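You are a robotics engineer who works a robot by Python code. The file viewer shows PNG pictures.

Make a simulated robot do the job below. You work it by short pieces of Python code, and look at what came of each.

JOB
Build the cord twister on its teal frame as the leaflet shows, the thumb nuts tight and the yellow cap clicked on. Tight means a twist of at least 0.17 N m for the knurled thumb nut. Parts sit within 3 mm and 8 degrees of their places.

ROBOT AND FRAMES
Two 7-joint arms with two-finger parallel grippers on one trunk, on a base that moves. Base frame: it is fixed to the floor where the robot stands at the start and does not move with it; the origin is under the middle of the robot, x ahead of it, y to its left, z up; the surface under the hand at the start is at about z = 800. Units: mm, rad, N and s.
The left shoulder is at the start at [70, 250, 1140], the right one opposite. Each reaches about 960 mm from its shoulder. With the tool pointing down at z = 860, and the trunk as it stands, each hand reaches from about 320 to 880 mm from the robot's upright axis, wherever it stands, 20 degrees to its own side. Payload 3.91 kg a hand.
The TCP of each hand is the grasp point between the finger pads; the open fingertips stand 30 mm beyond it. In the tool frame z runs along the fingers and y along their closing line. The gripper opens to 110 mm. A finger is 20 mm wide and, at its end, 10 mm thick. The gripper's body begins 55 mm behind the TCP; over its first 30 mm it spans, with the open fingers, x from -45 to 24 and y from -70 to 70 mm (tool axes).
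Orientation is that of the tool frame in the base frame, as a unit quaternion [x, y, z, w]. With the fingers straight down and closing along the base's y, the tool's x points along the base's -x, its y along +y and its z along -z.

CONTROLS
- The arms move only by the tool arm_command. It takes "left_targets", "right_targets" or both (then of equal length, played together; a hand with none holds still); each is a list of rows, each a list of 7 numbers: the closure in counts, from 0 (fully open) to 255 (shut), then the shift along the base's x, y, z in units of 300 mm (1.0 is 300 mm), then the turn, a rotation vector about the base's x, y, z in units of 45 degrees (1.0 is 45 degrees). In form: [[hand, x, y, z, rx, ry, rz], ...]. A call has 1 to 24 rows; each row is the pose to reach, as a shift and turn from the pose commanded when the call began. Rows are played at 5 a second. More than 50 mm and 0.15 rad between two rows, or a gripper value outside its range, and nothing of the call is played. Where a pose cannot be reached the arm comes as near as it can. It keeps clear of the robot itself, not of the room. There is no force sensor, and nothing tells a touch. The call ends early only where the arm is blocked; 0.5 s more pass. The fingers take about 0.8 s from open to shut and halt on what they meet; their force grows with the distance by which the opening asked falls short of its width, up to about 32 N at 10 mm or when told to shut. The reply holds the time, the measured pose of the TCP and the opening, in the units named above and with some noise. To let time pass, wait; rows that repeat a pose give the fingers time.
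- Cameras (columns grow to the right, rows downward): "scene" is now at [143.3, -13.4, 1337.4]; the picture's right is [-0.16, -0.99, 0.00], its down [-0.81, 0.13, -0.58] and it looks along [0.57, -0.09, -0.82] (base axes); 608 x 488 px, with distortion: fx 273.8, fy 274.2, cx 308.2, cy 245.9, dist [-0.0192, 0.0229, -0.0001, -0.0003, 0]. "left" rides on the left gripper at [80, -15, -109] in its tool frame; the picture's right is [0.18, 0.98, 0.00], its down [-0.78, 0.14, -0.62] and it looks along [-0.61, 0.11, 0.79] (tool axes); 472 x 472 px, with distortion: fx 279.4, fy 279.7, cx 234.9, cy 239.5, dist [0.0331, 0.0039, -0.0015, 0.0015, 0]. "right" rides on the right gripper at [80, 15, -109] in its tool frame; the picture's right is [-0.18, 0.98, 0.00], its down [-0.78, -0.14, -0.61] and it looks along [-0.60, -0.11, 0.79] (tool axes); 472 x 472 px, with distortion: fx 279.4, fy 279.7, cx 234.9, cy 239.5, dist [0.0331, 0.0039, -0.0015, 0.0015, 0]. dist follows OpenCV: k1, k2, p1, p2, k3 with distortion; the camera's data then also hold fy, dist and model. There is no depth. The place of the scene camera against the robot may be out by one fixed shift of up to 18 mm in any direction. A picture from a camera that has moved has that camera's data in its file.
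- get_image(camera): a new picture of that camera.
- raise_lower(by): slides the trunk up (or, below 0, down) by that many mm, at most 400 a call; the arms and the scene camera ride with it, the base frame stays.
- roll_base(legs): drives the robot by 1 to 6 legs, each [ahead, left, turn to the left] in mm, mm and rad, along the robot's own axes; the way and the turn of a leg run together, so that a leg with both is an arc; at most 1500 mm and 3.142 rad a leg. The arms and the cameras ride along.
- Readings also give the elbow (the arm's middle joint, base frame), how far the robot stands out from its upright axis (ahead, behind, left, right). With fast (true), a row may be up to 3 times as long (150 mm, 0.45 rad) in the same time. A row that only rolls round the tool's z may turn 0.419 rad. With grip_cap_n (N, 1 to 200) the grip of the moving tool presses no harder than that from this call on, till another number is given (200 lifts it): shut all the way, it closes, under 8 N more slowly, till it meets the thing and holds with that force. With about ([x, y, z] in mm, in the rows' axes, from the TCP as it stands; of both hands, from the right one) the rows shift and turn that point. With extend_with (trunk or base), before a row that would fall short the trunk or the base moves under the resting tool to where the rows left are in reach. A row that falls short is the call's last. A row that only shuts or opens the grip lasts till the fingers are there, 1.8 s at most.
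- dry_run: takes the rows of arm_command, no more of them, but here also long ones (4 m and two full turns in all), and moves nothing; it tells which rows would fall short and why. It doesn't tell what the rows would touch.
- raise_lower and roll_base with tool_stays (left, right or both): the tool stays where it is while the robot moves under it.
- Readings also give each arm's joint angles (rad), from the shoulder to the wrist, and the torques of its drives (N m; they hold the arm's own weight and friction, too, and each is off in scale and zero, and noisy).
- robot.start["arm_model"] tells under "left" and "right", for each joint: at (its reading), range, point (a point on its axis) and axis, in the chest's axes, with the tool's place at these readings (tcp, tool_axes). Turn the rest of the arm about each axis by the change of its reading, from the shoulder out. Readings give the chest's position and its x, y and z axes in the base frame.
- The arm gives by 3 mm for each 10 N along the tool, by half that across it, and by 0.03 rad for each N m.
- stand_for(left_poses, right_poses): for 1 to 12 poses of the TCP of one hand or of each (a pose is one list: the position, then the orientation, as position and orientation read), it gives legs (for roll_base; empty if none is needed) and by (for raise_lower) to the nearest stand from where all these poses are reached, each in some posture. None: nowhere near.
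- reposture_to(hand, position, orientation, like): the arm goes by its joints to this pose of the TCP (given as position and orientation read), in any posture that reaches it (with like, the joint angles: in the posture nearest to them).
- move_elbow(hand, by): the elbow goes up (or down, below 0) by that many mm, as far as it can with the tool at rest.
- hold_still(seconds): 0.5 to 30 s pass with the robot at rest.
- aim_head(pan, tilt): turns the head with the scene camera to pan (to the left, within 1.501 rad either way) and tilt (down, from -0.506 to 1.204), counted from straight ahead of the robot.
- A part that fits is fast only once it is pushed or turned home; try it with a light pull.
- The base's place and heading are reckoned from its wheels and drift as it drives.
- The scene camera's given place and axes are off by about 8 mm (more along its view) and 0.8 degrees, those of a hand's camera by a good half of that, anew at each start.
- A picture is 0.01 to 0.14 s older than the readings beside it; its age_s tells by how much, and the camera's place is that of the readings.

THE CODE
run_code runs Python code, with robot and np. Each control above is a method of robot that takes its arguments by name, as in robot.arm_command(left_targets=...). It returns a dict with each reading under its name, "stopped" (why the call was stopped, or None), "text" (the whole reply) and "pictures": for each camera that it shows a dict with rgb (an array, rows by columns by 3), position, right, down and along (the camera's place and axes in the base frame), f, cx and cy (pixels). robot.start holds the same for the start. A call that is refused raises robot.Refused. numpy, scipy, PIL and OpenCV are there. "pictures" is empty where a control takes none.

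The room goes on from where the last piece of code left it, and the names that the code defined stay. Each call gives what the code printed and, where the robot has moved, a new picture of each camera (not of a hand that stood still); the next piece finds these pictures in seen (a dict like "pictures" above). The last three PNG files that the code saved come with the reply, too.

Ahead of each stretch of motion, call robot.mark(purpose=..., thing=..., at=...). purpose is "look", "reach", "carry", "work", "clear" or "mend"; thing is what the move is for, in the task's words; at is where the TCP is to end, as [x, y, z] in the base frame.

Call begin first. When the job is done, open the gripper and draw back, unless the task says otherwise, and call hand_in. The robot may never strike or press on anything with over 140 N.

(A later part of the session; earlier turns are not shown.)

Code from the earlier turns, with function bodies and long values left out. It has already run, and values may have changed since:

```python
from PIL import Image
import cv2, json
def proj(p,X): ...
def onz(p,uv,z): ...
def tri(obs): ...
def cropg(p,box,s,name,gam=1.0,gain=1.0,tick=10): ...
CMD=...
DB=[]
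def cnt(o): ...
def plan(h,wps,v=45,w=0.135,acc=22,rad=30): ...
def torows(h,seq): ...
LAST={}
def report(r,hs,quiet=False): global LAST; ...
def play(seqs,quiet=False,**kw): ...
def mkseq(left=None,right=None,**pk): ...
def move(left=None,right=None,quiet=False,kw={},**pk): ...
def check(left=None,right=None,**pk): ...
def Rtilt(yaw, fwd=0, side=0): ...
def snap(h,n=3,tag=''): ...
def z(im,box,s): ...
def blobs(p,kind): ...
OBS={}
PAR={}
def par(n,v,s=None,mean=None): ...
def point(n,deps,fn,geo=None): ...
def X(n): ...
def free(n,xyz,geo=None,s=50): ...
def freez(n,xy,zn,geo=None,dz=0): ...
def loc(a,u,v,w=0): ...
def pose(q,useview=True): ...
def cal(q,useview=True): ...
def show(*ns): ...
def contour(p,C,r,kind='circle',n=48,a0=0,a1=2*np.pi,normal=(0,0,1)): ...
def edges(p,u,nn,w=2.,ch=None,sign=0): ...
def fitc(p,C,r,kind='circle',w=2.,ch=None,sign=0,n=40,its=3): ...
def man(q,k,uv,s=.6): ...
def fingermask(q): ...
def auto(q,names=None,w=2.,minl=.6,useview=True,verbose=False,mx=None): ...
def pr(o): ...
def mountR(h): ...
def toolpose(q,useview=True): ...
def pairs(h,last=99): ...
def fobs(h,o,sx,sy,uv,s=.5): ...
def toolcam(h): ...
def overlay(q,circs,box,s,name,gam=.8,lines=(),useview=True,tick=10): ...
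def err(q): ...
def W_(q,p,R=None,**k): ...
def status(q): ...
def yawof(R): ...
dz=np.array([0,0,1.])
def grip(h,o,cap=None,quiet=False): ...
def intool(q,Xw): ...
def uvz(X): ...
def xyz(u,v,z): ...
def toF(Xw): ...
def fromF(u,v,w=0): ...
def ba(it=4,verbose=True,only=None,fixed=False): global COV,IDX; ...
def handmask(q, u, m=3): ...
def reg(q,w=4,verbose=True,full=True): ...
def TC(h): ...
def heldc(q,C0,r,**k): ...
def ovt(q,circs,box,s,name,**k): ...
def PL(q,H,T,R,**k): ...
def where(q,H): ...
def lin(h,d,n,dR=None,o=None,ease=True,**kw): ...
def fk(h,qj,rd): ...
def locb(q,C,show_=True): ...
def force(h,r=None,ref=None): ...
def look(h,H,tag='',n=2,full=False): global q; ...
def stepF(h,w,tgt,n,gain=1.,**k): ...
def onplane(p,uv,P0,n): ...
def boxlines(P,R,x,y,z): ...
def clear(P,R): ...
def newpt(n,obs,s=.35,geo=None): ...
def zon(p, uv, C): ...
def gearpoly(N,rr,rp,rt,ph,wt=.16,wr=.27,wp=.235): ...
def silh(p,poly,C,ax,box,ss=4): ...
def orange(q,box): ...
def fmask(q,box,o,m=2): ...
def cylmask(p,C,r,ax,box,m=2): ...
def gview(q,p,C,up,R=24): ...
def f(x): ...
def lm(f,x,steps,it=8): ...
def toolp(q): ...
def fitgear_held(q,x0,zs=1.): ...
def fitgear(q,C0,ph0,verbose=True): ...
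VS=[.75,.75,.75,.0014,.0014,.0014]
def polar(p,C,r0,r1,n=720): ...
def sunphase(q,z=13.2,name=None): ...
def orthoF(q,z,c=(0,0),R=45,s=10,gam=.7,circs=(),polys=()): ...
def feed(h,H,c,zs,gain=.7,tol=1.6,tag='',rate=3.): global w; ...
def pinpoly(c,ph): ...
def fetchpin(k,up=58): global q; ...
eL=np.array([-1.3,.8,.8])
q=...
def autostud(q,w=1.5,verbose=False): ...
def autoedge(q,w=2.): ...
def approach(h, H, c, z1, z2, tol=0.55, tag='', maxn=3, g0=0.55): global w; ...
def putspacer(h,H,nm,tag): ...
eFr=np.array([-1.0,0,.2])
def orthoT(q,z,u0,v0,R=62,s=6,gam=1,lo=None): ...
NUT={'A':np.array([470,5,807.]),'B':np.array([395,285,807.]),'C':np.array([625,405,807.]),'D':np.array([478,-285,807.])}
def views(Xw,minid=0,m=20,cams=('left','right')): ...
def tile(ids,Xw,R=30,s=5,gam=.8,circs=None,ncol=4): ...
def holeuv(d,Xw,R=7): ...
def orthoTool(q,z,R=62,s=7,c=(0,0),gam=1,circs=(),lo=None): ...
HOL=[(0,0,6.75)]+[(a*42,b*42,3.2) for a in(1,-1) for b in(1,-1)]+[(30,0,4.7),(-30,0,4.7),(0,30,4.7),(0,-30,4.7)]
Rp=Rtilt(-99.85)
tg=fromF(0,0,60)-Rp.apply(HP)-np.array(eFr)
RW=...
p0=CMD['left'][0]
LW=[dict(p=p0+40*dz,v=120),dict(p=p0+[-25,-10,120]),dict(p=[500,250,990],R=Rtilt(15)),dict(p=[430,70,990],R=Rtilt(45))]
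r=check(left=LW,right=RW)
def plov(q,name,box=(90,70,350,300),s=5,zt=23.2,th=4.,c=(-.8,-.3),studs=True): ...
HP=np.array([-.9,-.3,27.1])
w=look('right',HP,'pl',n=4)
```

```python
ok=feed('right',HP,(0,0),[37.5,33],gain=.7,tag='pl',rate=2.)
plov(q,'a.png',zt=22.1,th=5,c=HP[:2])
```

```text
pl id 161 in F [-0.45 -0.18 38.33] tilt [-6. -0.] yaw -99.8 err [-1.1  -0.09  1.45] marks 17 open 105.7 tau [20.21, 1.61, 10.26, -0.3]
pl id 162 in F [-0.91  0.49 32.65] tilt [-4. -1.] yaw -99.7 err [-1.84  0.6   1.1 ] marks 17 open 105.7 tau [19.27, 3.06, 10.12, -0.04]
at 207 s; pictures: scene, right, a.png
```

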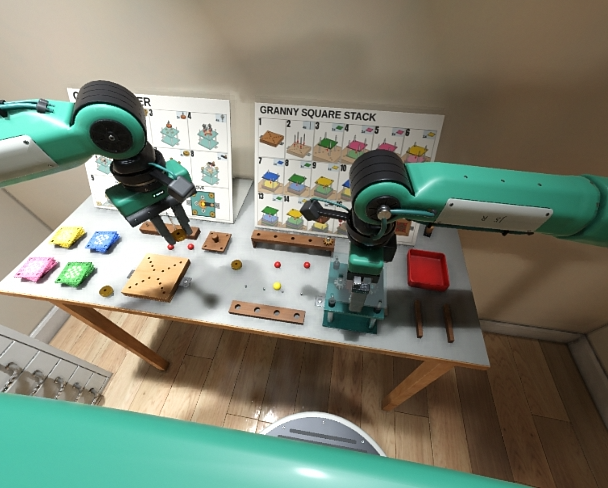

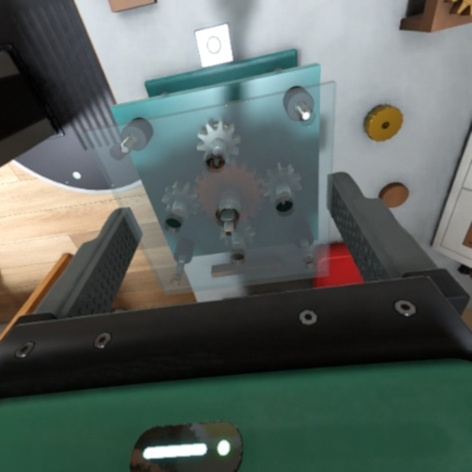

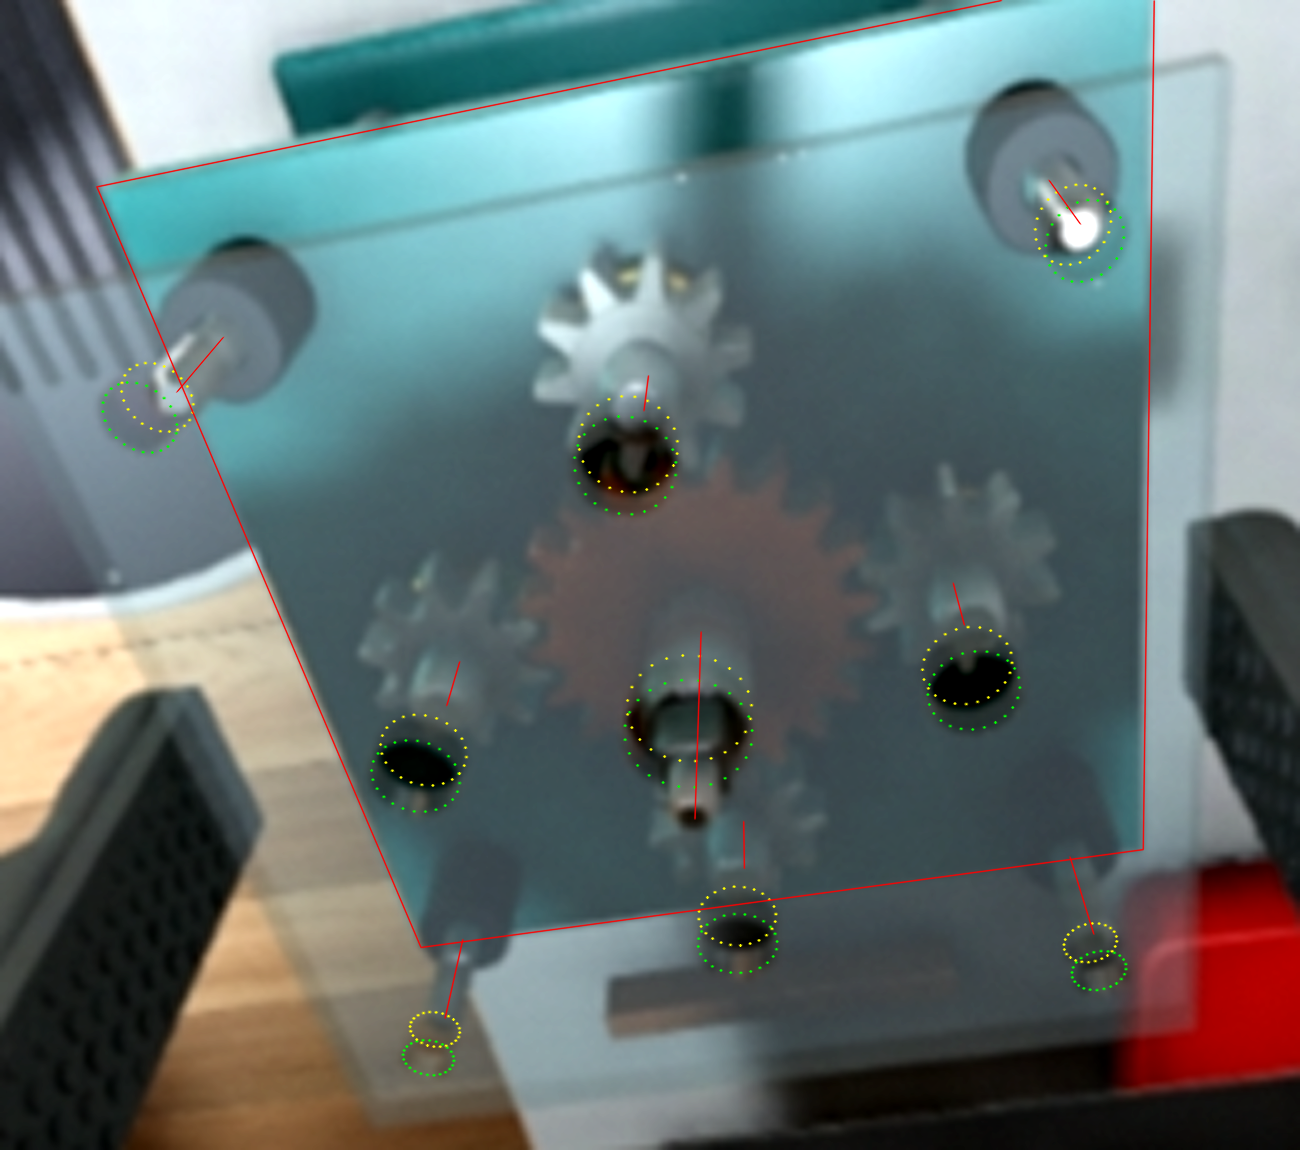

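```python
stepF('right',w,[0,0,32],2,gain=.85);w=look('right',HP,'pl',n=4)
if np.hypot(*w[:2])<.55: ok=feed('right',HP,(0,0),[28],gain=.7,tag='pl',rate=2.)
plov(q,'a.png',zt=22.1,th=5,c=HP[:2])
```

```text
pl id 163 in F [ 0.12  0.36 31.41] tilt [-6. -2.] yaw -99.7 err [-1.48  0.85  0.51] marks 18 open 105.7 tau [20.45, 1.47, 9.68, 0.39]
pl id 164 in F [-1.81 -0.05 28.62] tilt [-5. -1.] yaw -99.8 err [-3.36  0.99  1.13] marks 2 open 105.7 tau [20.13, 2.3, 9.76, 0.47]
at 208 s; pictures: scene, right, a.png
```

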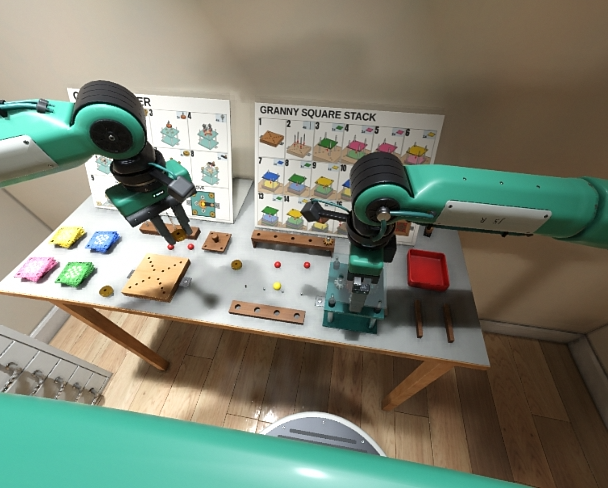

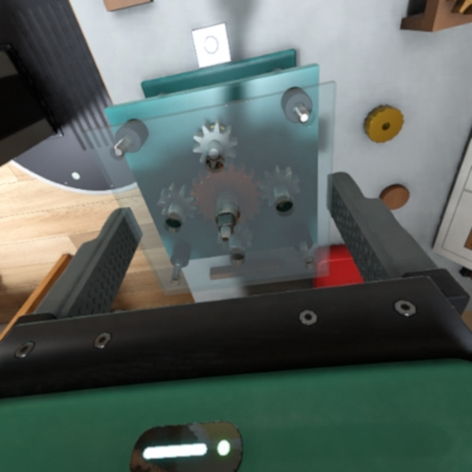

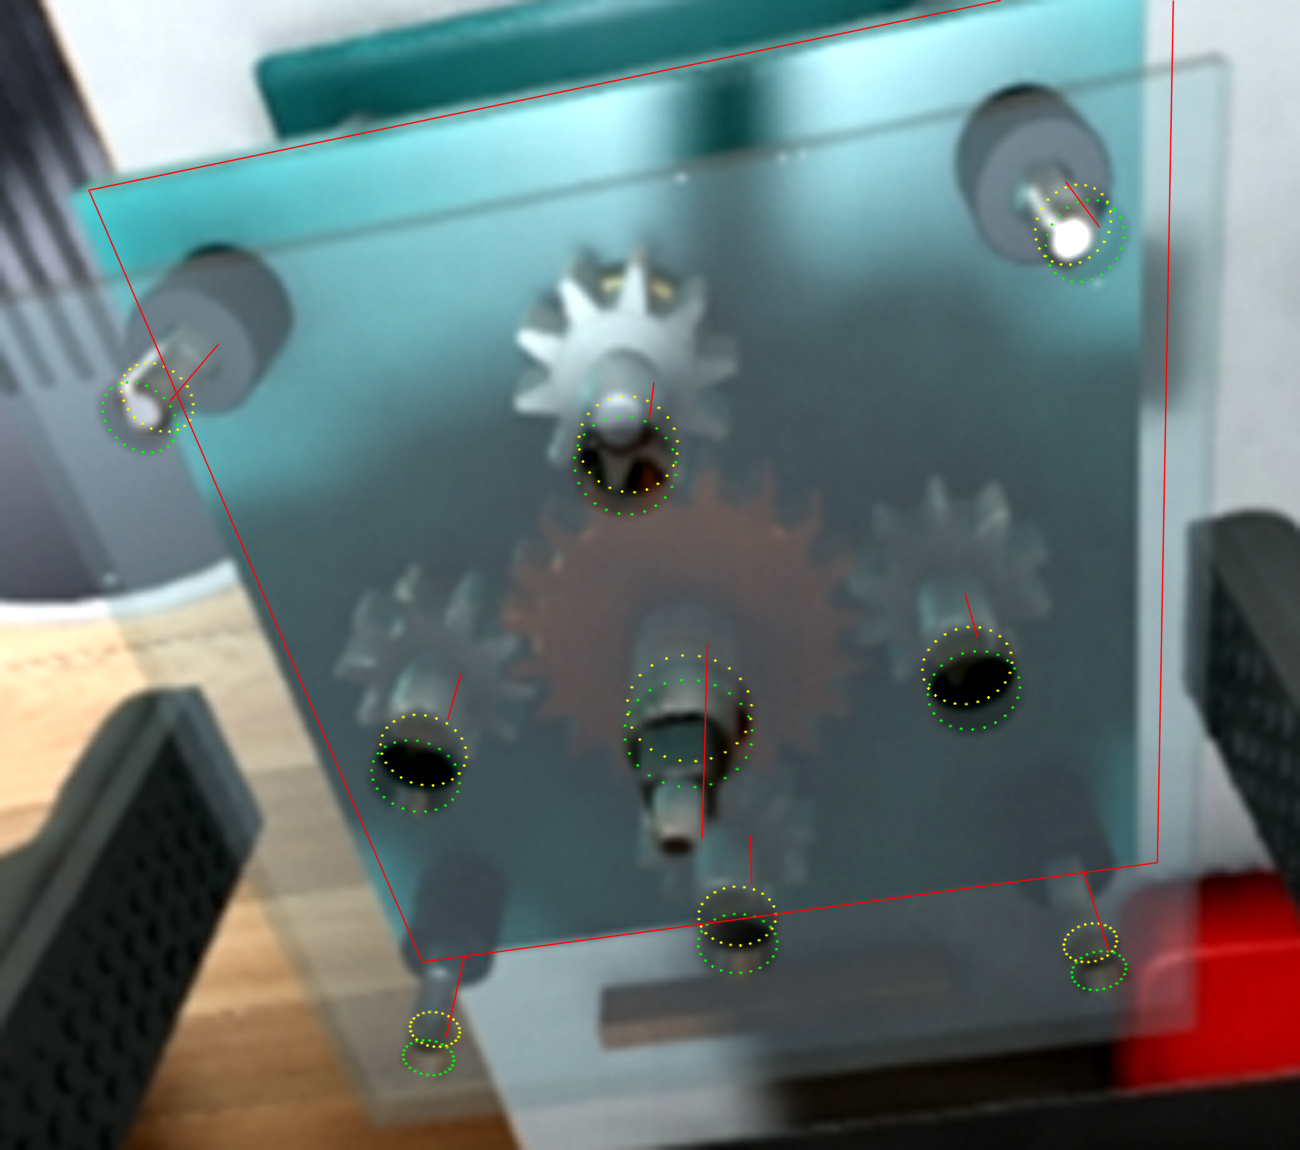

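```python
def nmarks(q): return sum(k[0]==q['id'] for k in OBS)
def rereg(q,minm=9):
    best=None;key='v%d'%q['id']
    for w_,d0 in [(3,(0,0,0)),(6,(0,0,0)),(3,(2,0,0)),(3,(-2,0,0)),(3,(0,2,0)),(3,(0,-2,0))]:
        if key not in PAR: par(key,[0]*6,q.get('vs',VS))
        PAR[key][:]=list(d0)+[0,0,0];reg(q,w_,verbose=False,full=False);n=nmarks(q)
        if best is None or n>best[0]: best=(n,PAR[key].copy(),{k:v for k,v in OBS.items() if k[0]==q['id']})
        if n>=minm+5: break
    for k in [k for k in OBS if k[0]==q['id']]: del OBS[k]
    OBS.update(best[2]);PAR[key][:]=best[1];return best[0]
def look(h,H,tag='',n=3,full=False):
    global q
    q=snap(h,n,tag);rereg(q);w=toF(where(q,H));P,R=toolpose(q);e,eR=err(q)
    print(tag,'id',q['id'],'in F',w,'tilt',(R.apply([0,0,1])[:2]*1000).round(0),'yaw %.1f'%yawof(R),'err',e,'marks',nmarks(q),'open',q['rd'][2],'tau',LAST[h+'_joint torques']);return w
print(rereg(q));w=toF(where(q,HP));print(w,err(q)[0]);plov(q,'a.png',zt=22.1,th=5,c=HP[:2])
```

```text
16
[ 0.55 -0.16 28.6 ] [-1.08  0.48  1.11]
at 208 s; pictures: a.png
```

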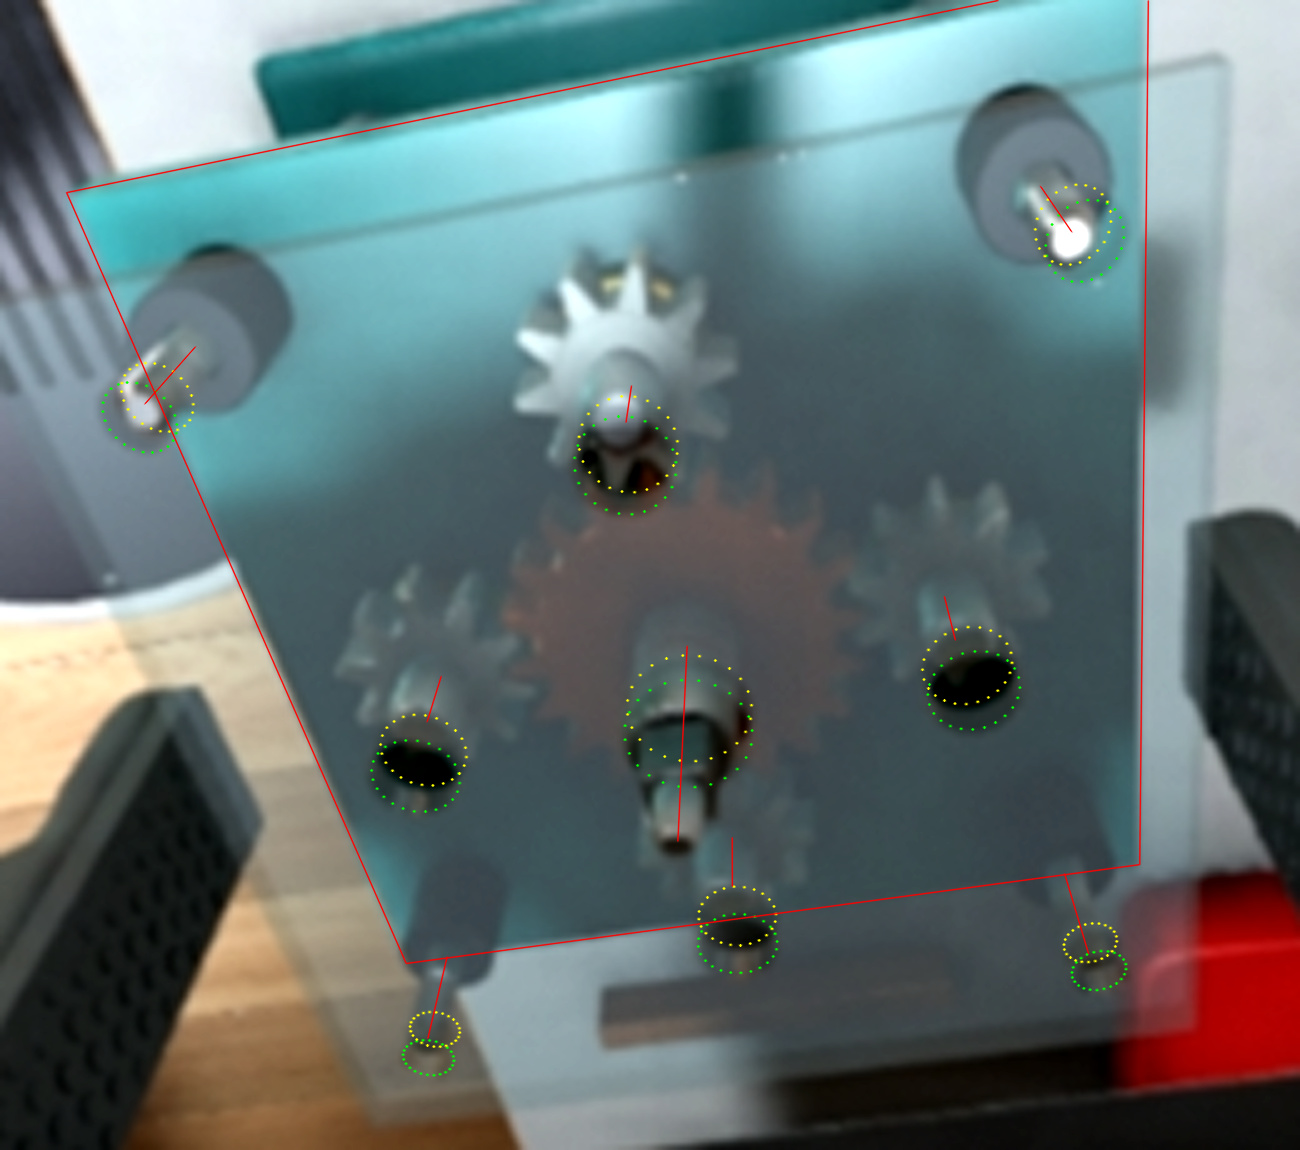

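```python
ok=feed('right',HP,(0,0),[24,20.5,17.5],gain=.6,tag='pl',rate=2.,tol=1.3)
plov(q,'a.png',zt=22.1,th=5,c=HP[:2])
```

```text
pl id 165 in F [ 0.7   0.27 25.14] tilt [-7. -2.] yaw -99.8 err [-0.45  0.75  2.25] marks 18 open 105.7 tau [19.93, 0.76, 10.03, 0.1, -0.45, -0.12, -0.19]
pl id 166 in F [ 0.47  0.34 22.24] tilt [-3. -7.] yaw -99.7 err [-0.32  1.08  3.98] marks 19 open 105.7 tau [17.11, 1.61, 8.14, 0.5, 0.0, -0.28, -0.22]
held up by 1.7
at 210 s; pictures: scene, right, a.png
```

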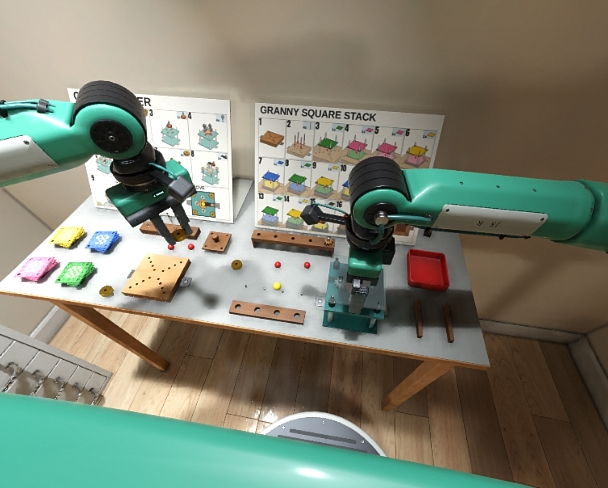

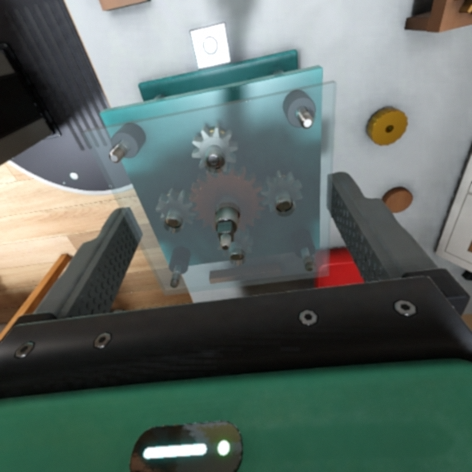

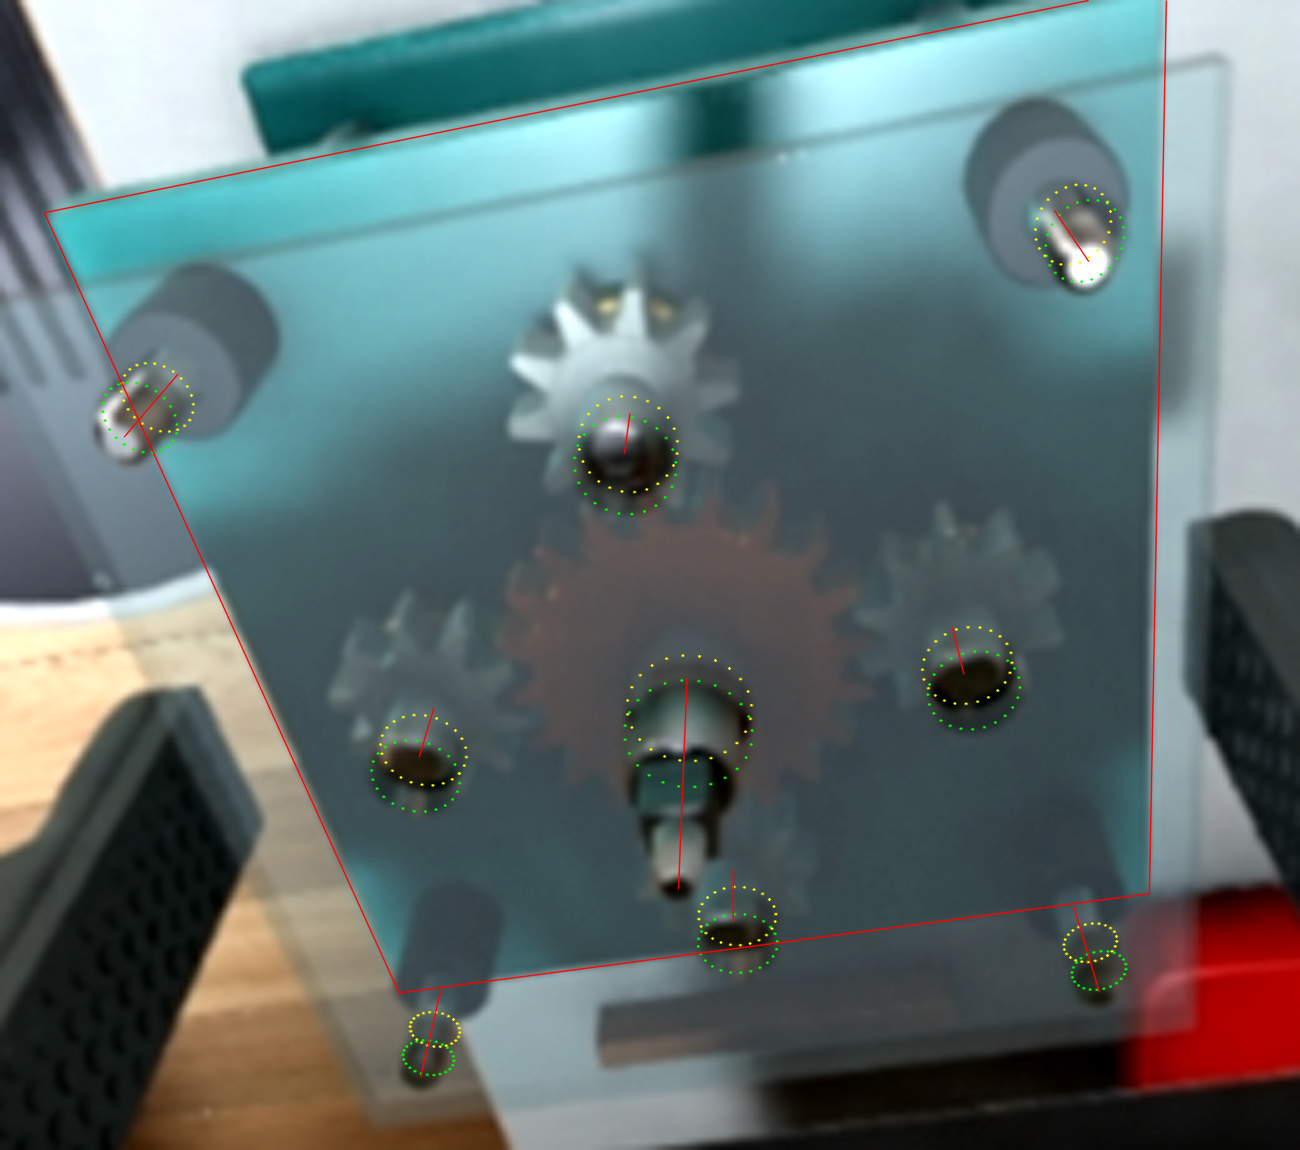

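```python
stepF('right',w,[-.45,0,w[2]+.4],3,gain=1.);w=look('right',HP,'pl',n=4)
plov(q,'a.png',zt=22.1,th=5,c=HP[:2])
```

```text
pl id 167 in F [ 0.23  0.44 22.34] tilt [-3. -7.] yaw -99.7 err [0.41 1.41 3.68] marks 20 open 105.7 tau [17.53, 1.83, 8.28, 0.77, 0.0, -0.16, -0.2]
at 210 s; pictures: scene, a.png
```

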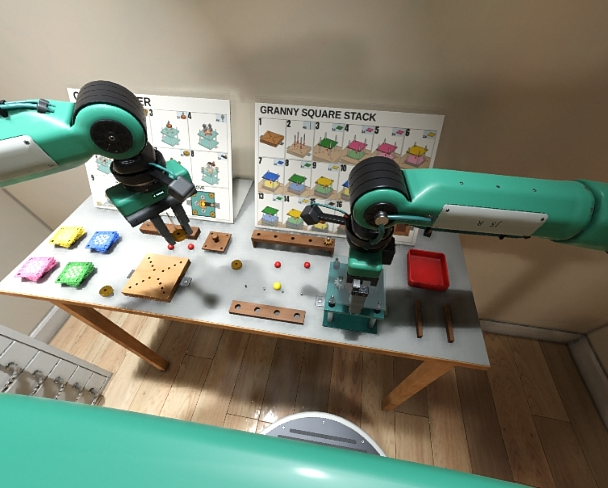

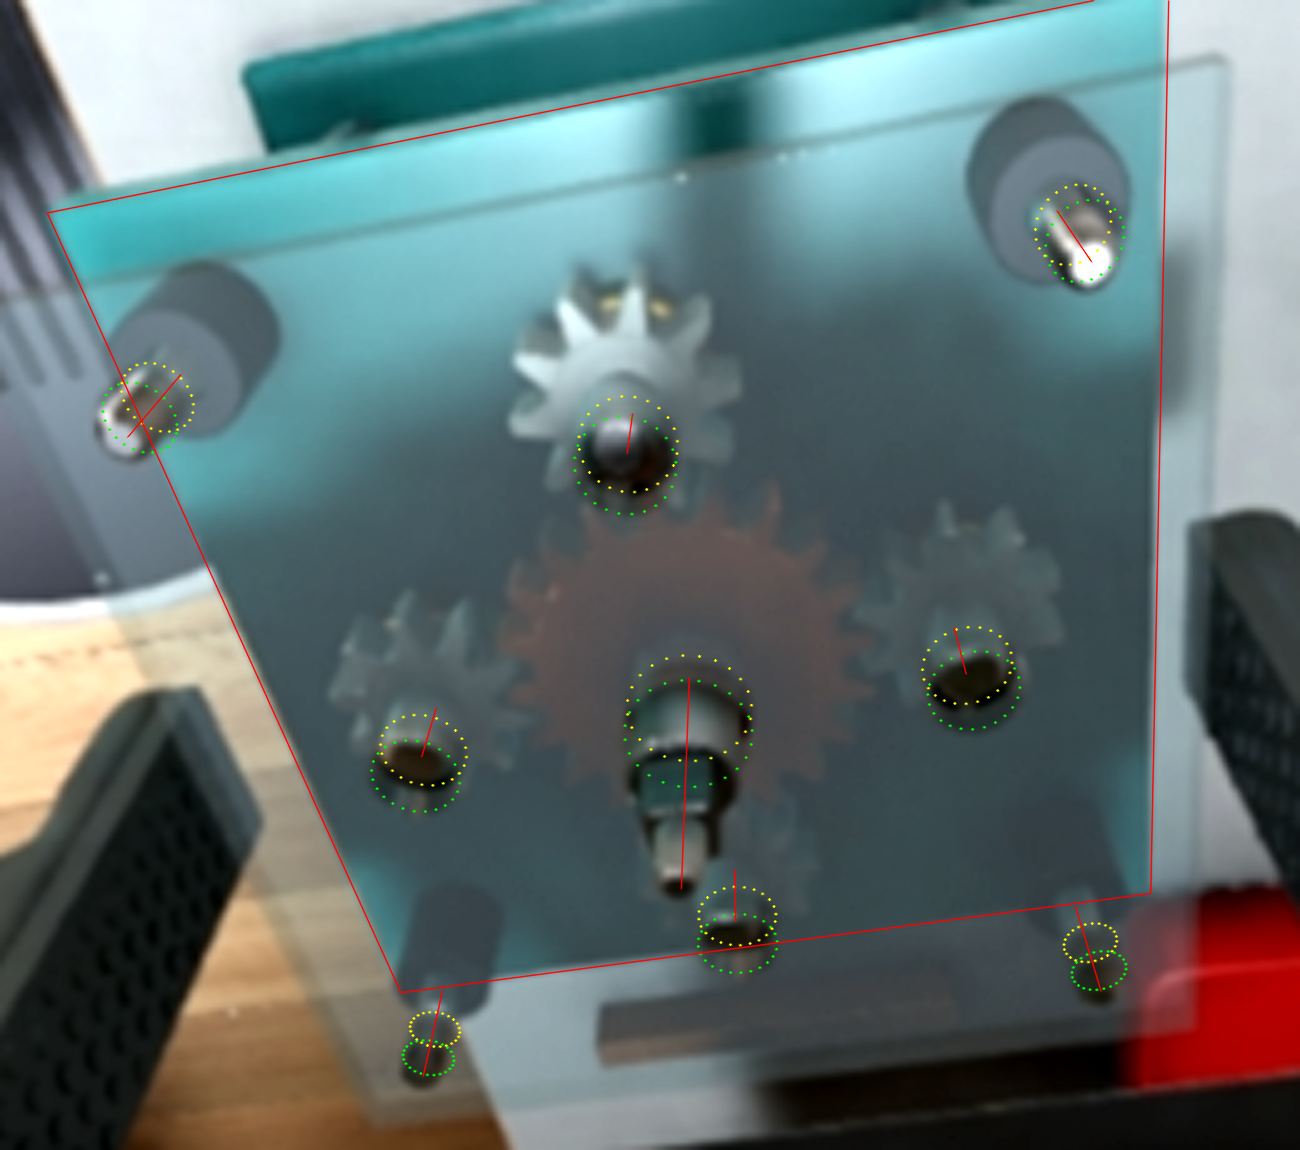

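```python
STB={'F':(30,0),'L':(0,30),'N':(-30,0),'R':(0,-30)}
def tile2(ids,Xw,R=11,s=13,circs=None,gam=.7):
    T=[]
    for i in ids:
        d=DB[i];p=cal(d);uv=proj(p,Xw);r=R*279/((Xw-p['position'])@p['along'])
        N=int(2*R*s);g=(np.arange(N)-N/2+.5)*(2*r/N);U,V=np.meshgrid(g+uv[0],g+uv[1])
        im=cv2.remap(d['f32'],U.astype(np.float32),V.astype(np.float32),cv2.INTER_CUBIC);a,b=np.percentile(im,[1,99]);im=(255*np.clip((im-a)/(b-a+1e-3),0,1)**gam).astype(np.uint8)
        for cc in (circs(d) if callable(circs) else circs) or []:
            u,_=contour(p,cc[0],cc[1],'circle',24)
            for a in np.round(((u-uv)*N/(2*r)+N/2-.5)*8).astype(int): cv2.circle(im,(int(a[0]),int(a[1])),8,cc[2] if len(cc)>2 else (0,255,0),-1,cv2.LINE_AA,3)
        cv2.putText(im,'%d'%i,(3,14),0,.5,(255,0,255),1);T.append(im)
    return np.hstack(T)
rows=[]
for k,(a,b) in STB.items():
    C=fromF(a,b,23);vs=views(C,minid=120);print(k,vs)
    ids={'F':[127,140,160,167],'L':[127,140,160,167],'N':[140,152,160,167],'R':[140,152,160,167]}[k]
    rows.append(tile2(ids,C,circs=[(C,4),(fromF(a,b,13.5),4,(255,0,0))]))
Image.fromarray(np.vstack(rows)).save('a.png')
```

```text
F [(120, 169), (121, 162), (122, 162), (123, 156), (124, 146), (125, 132), (127, 180), (128, 177), (129, 169), (130, 159), (131, 144), (137, 173), (138, 163), (139, 158), (140, 148), (141, 134), (145, 221), (159, 184), (160, 167), (161, 164), (162, 160), (163, 159), (164, 156), (165, 153), (166, 151), (167, 151)]
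L [(120, 158), (121, 151), (122, 150), (123, 144), (124, 133), (125, 117), (127, 168), (128, 165), (129, 157), (130, 146), (131, 130), (137, 171), (138, 161), (139, 156), (140, 145), (141, 131), (159, 174), (160, 155), (161, 153), (162, 148), (163, 147), (164, 144), (165, 141), (166, 138), (167, 138)]
N [(120, 161), (121, 154), (122, 153), (123, 147), (124, 136), (125, 121), (128, 164), (129, 156), (130, 145), (131, 128), (137, 160), (143, 192), (144, 186), (145, 186), (146, 185), (147, 181), (148, 171), (149, 158), (152, 158), (159, 191), (160, 173), (161, 171), (162, 166), (163, 166), (164, 163), (165, 161), (166, 158), (167, 158)]
R [(120, 172), (121, 165), (122, 164), (123, 159), (124, 148), (125, 135), (127, 179), (128, 175), (129, 168), (130, 158), (131, 143), (137, 162), (138, 152), (139, 147), (140, 136), (141, 120), (143, 215), (144, 209), (145, 209), (146, 208), (147, 204), (148, 196), (159, 200), (160, 183), (161, 181), (162, 177), (163, 176), (164, 174), (165, 171), (166, 169), (167, 169)]
at 210 s; pictures: a.png
```

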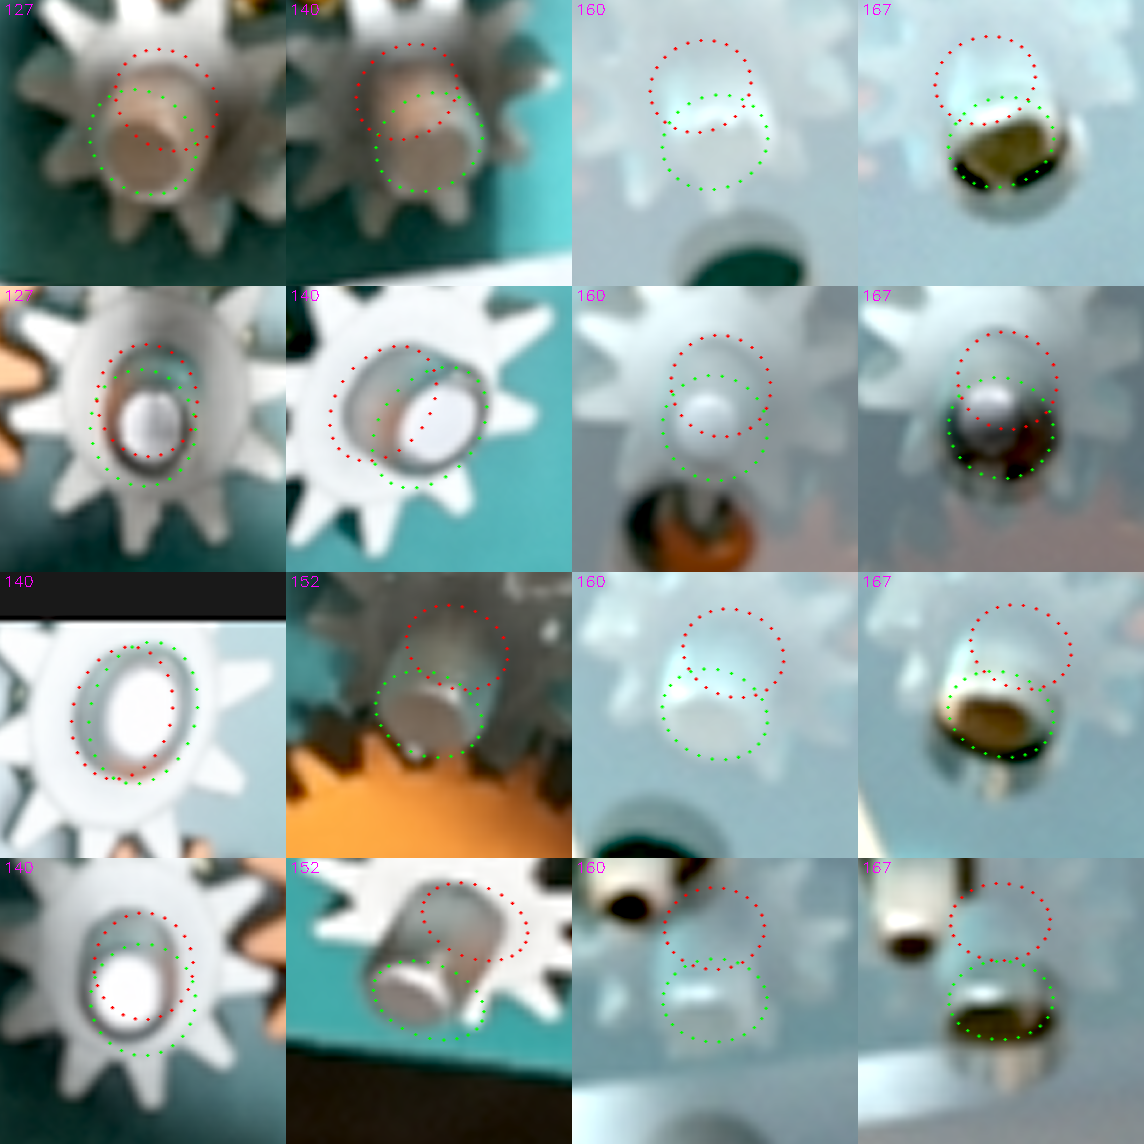

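```python
def t2uv(i,Xw,px,py,R=11,s=13):
    p=cal(DB[i]);uv=proj(p,Xw);r=R*279/((Xw-p['position'])@p['along']);N=int(2*R*s);return p,uv+(np.array([px%N,py%N])-N/2+.5)*(2*r/N)
C=fromF(0,-30,23);print('R',toF(tri([t2uv(140,C,128,990),t2uv(152,C,410,998),t2uv(160,C,702,1012)])[0]))
C=fromF(0,30,23);print('L',toF(tri([t2uv(127,C,153,427),t2uv(140,C,438,422),t2uv(160,C,708,420)])[0]))
C=fromF(-30,0,23);print('N',toF(tri([t2uv(140,C,141,713),t2uv(152,C,422,722),t2uv(160,C,712,725)])[0]))
C=fromF(30,0,23);print('F',toF(tri([t2uv(127,C,150,160),t2uv(140,C,432,157),t2uv(160,C,722,152)])[0]))
stepF('right',w,[-.6,-.2,w[2]+.5],3,gain=1.);w=look('right',HP,'pl',n=4)
plov(q,'a.png',zt=22.1,th=5,c=HP[:2])
```

```text
R [ -1.02 -30.78  23.7 ]
L [-0.3  30.71 22.95]
N [-30.1   -0.25  24.14]
F [30.47  0.3  24.65]
pl id 168 in F [-0.62 -1.34 19.21] tilt [-5.  0.] yaw -99.7 err [0.25 0.09 0.06] marks 15 open 105.7 tau [20.1, 1.61, 10.32, 0.3, -0.24, -0.22, -0.34]
at 211 s; pictures: scene, right, a.png
```

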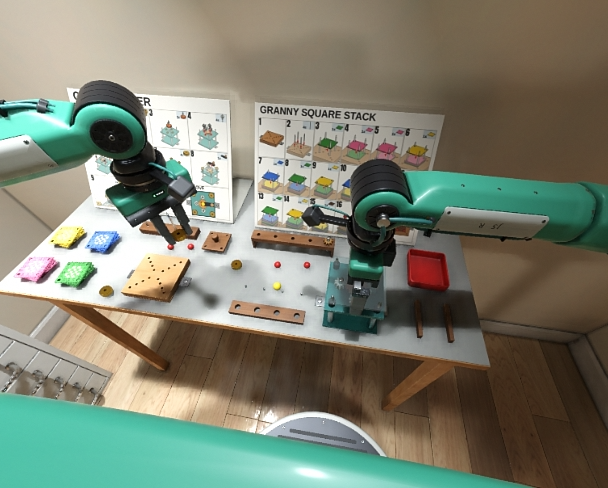

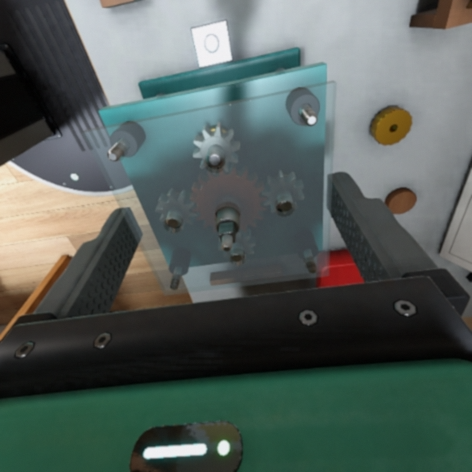

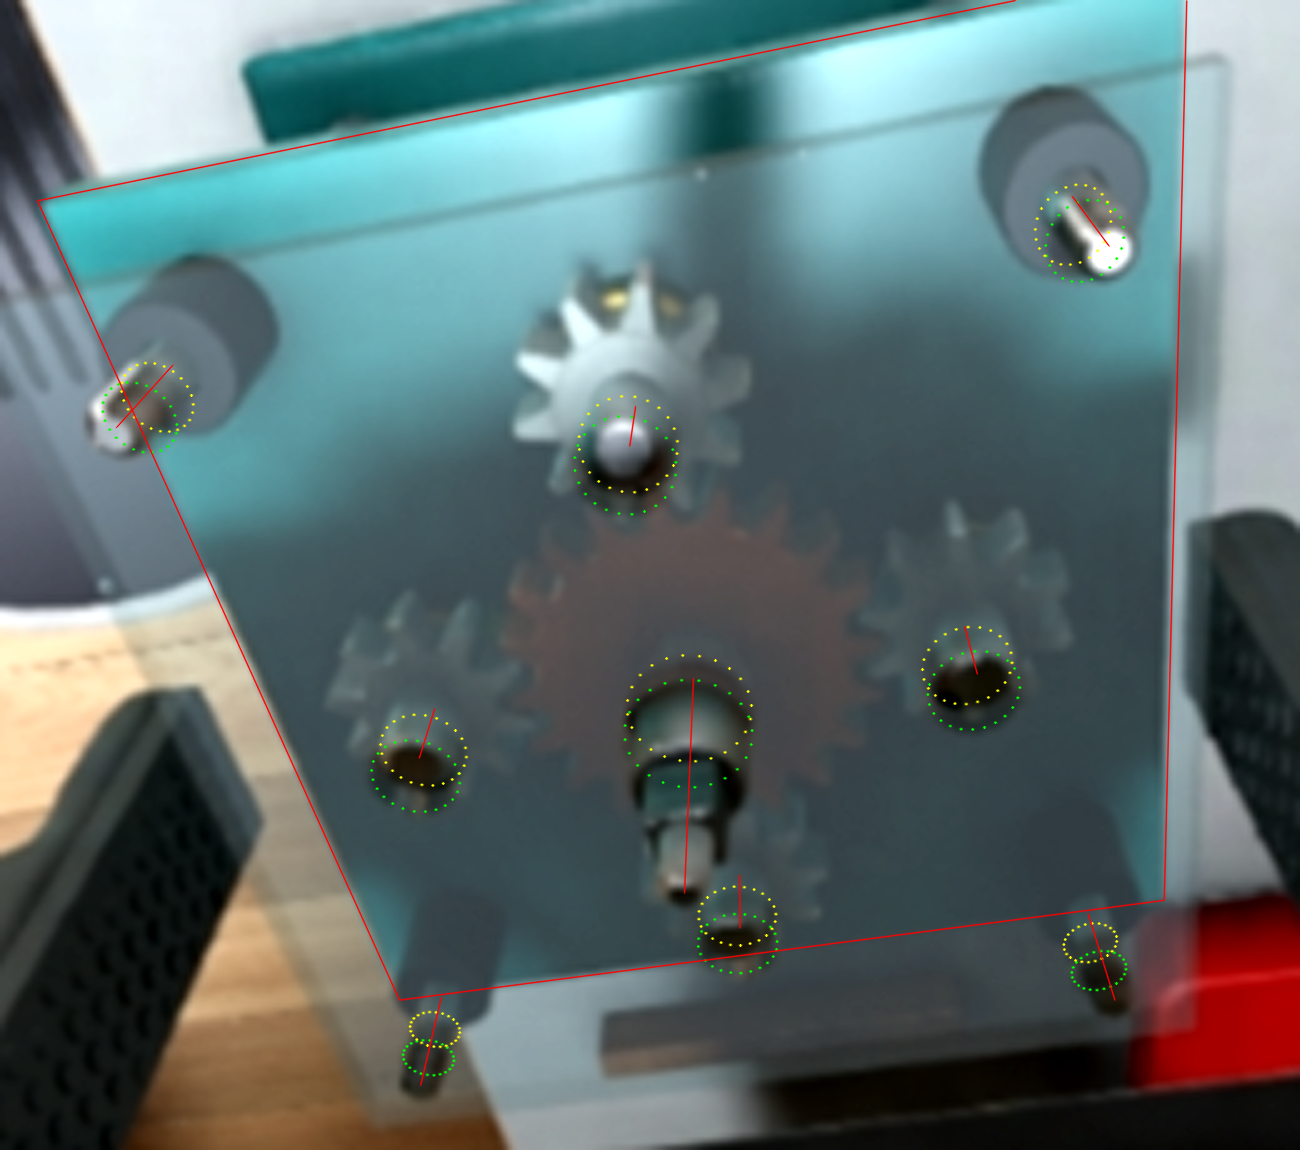

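```python
stepF('right',w,[0,0,14.4],3,gain=.6);w=look('right',HP,'pl',n=4)
plov(q,'a.png',zt=22.1,th=5,c=HP[:2])
```

```text
pl id 169 in F [-0.97 -1.   15.71] tilt [-3. -2.] yaw -99.8 err [-0.58 -0.17  1.37] marks 17 open 105.7 tau [17.87, 1.22, 8.72, 1.19, 0.33, -0.13, -0.25]
at 212 s; pictures: scene, right, a.png
```

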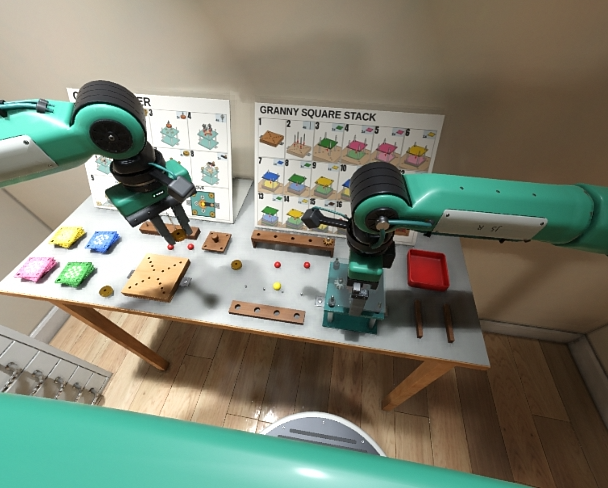

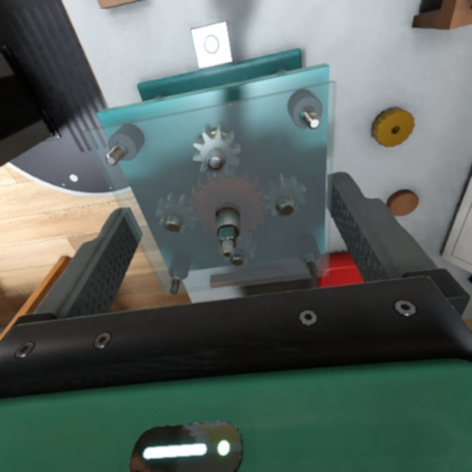

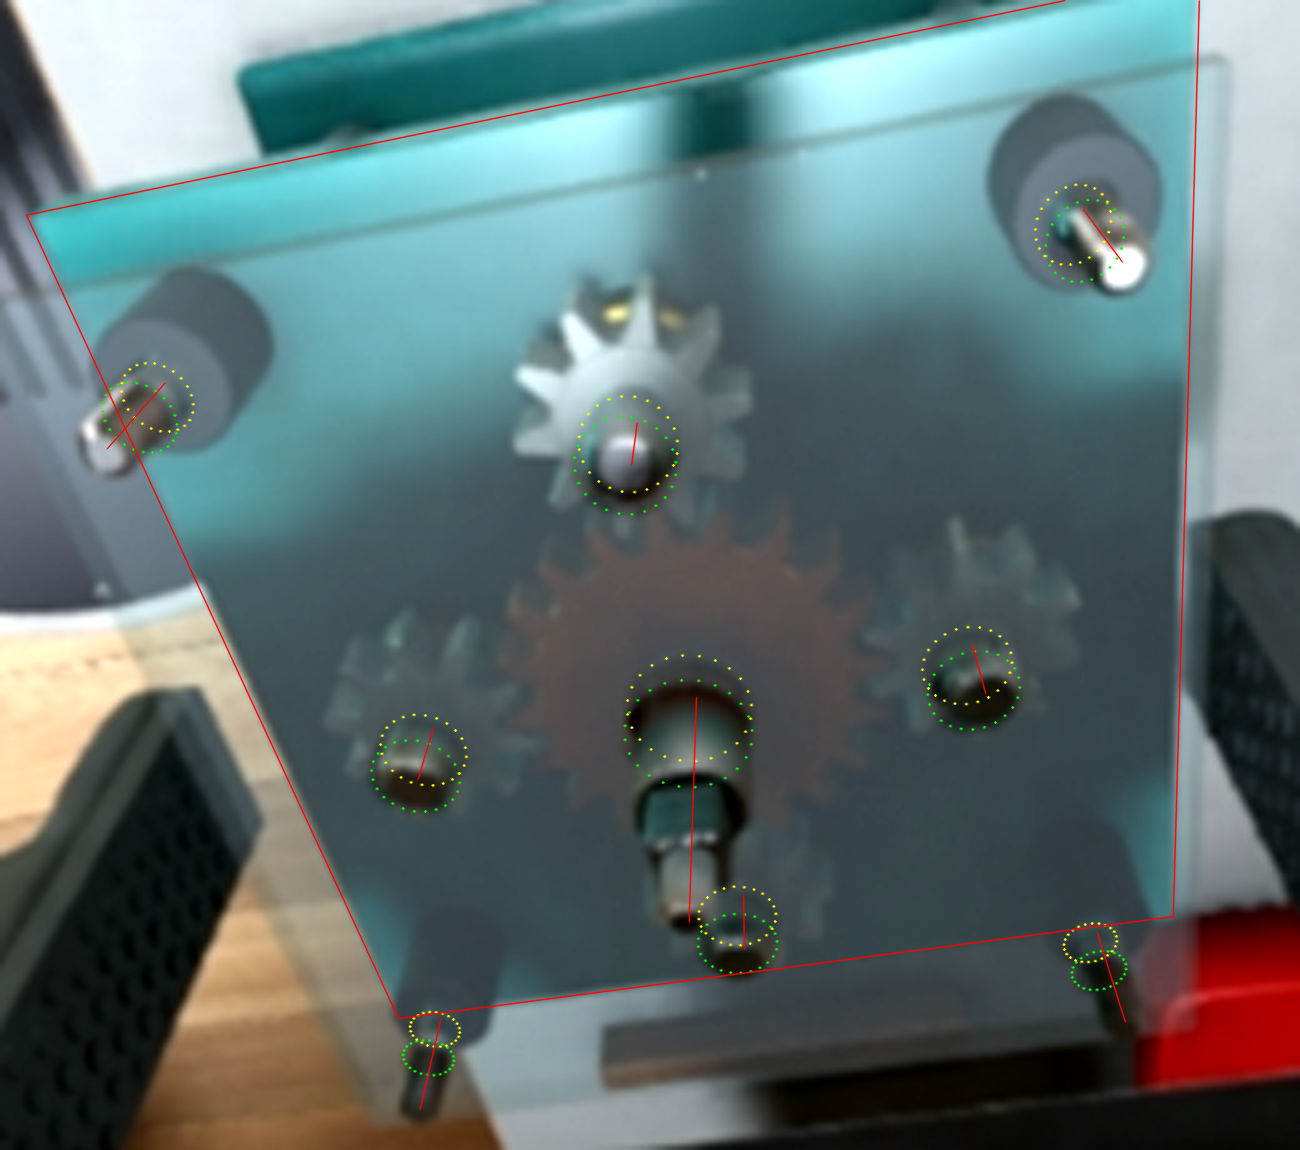

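```python
stepF('right',w,[0,0,w[2]+1.0],2,gain=.9);w=look('right',HP,'pl',n=3)
robot.mark(purpose='clear',thing='clear plate',at=list(CMD['right'][0]+60*dz))
grip('right',110,quiet=True)
RD=Rtilt(20);hD=np.r_[NUT['D'][:2],868]-np.array([-1.2,0,0])
p0=CMD['right'][0]
RW=[dict(p=p0+22*dz,o=110,v=70),dict(p=p0+58*dz,R=Rtilt(-90),o=100,v=160),dict(p=np.r_[(p0[:2]+hD[:2])/2,985],R=Rtilt(-45),o=70),dict(p=np.r_[hD[:2]+[3,0],965],R=Rtilt(8),o=45),dict(p=np.r_[hD[:2],915],R=RD,o=40),dict(p=hD,R=RD,o=40,v=100)]
r=check(right=RW)
# clearance of the hand's body against frame parts along the path
def handpts(o=40):
    g=lambda a,b,n:np.linspace(a,b,n)
    B=[[x,y,z] for x in g(-24,24,5) for y in g(-60,60,13) for z in(-55,-80)]+[[x,y,z] for x in g(-45,-24,3) for y in g(-20,20,3) for z in(-60,-100)]+[[x,y,z] for x in g(60,115,6) for y in g(-35,35,8) for z in(-92,-120)]
    B+=[[x,s*(o/2+t),z] for x in(-10,0,10) for s in(1,-1) for z,tt in((31,10),(12,16),(-10,17),(-35,20)) for t in(0,tt/2,tt)]
    return np.array(B,float)
def framedist(P,R,o=40,skip=None,crank=False):
    U=np.array([toF(a) for a in P+R.apply(handpts(o))]);d={}
    def cyl(u,v,r,zt): return np.hypot(np.maximum(np.hypot(U[:,0]-u,U[:,1]-v)-r,0),np.maximum(U[:,2]-zt,0)).min()
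    d['shaft']=cyl(0,0,6,53)
    for k,(a,b) in {'FL':(42,42),'FR':(42,-42),'NL':(-42,42),'NR':(-42,-42)}.items():
        if k!=skip: d[k]=cyl(a,b,12.5,33)
    d['plate']=np.linalg.norm(np.c_[np.maximum(np.abs(U[:,:2])-55,0),np.maximum(U[:,2]-21,0)],axis=1).min()
    k=min(d,key=d.get);return k,round(float(d[k]),1)
print([framedist(*s) for s in mkseq(None,RW)['right']]);print(framedist(np.r_[hD[:2],832],RD))
```

```text
pl id 170 in F [-0.96  0.14 15.63] tilt [-5. -2.] yaw -99.7 err [-1.35  0.19  0.29] marks 18 open 105.7 tau [19.45, 1.31, 9.78, 0.44, -0.04, -0.2, -0.29]
20 rows: every row is in reach
[('plate', 0.4), ('FL', 21.3), ('NR', 35.2), ('shaft', 34.8), ('shaft', 27.6), ('shaft', 23.9), ('shaft', 25.5), ('shaft', 31.5), ('shaft', 40.4), ('FR', 40.9), ('FR', 39.2), ('FR', 39.0), ('FR', 43.2), ('FL', 49.9), ('FL', 50.7), ('FL', 50.8), ('plate', 46.5), ('plate', 38.5), ('FL', 28.6), ('FL', 20.9)]
('plate', 14.3)
at 214 s; pictures: scene, right
```

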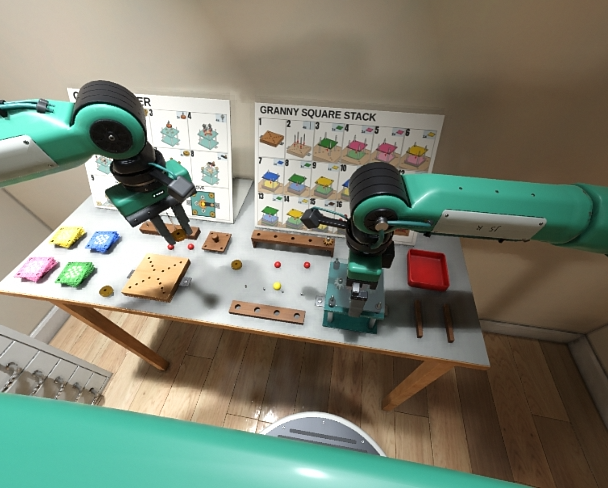

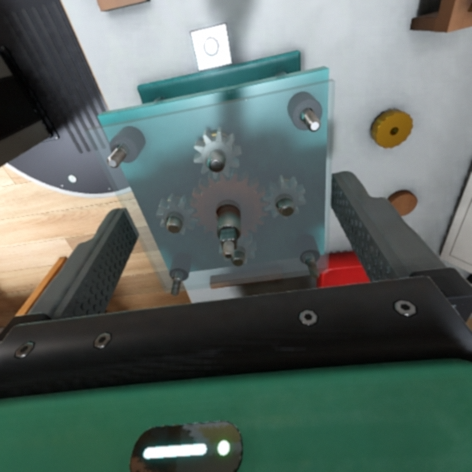

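```python
robot.mark(purpose='reach',thing='thumb nut',at=list(hD))
move(right=RW)
qr=snap('right',4,'nD');print(rereg(qr));status(qr)
uv=holeuv(qr,NUT['D'],4.5);nD=onz(cal(qr),uv,810.8);print(nD,intool(qr,nD))
overlay(qr,[(nD,12.2),(nD,2.5)],(190,140,280,220),8,'b.png');
```

```text
right t=218.7 cmd [ 481.07 -283.82  868.  ] err [-2.67 -0.88  1.3 ] rot(mrad) [-4.  1. -1.] open 39.8 
  q [1.367, 0.398, -1.529, 1.752, -1.765, 1.571, -2.293] tau [22.67, 1.66, 10.71, 0.33, -0.1, -0.09, -0.25] chest [-46.6, -170.6, 1140.8]
5
id 171 TCP [ 478.02 -283.16  868.61] z-axis [   -3.2    -5.  -1000. ] yaw 19.94 | err [-3.06  0.66  0.61] [-5.   3.2 -1.1] rd-err [ 0.38 -1.54  0.69]
[ 480.44 -282.99  810.8 ] [-2.61 -0.46 57.8 ]
at 219 s; pictures: scene, right, b.png
```

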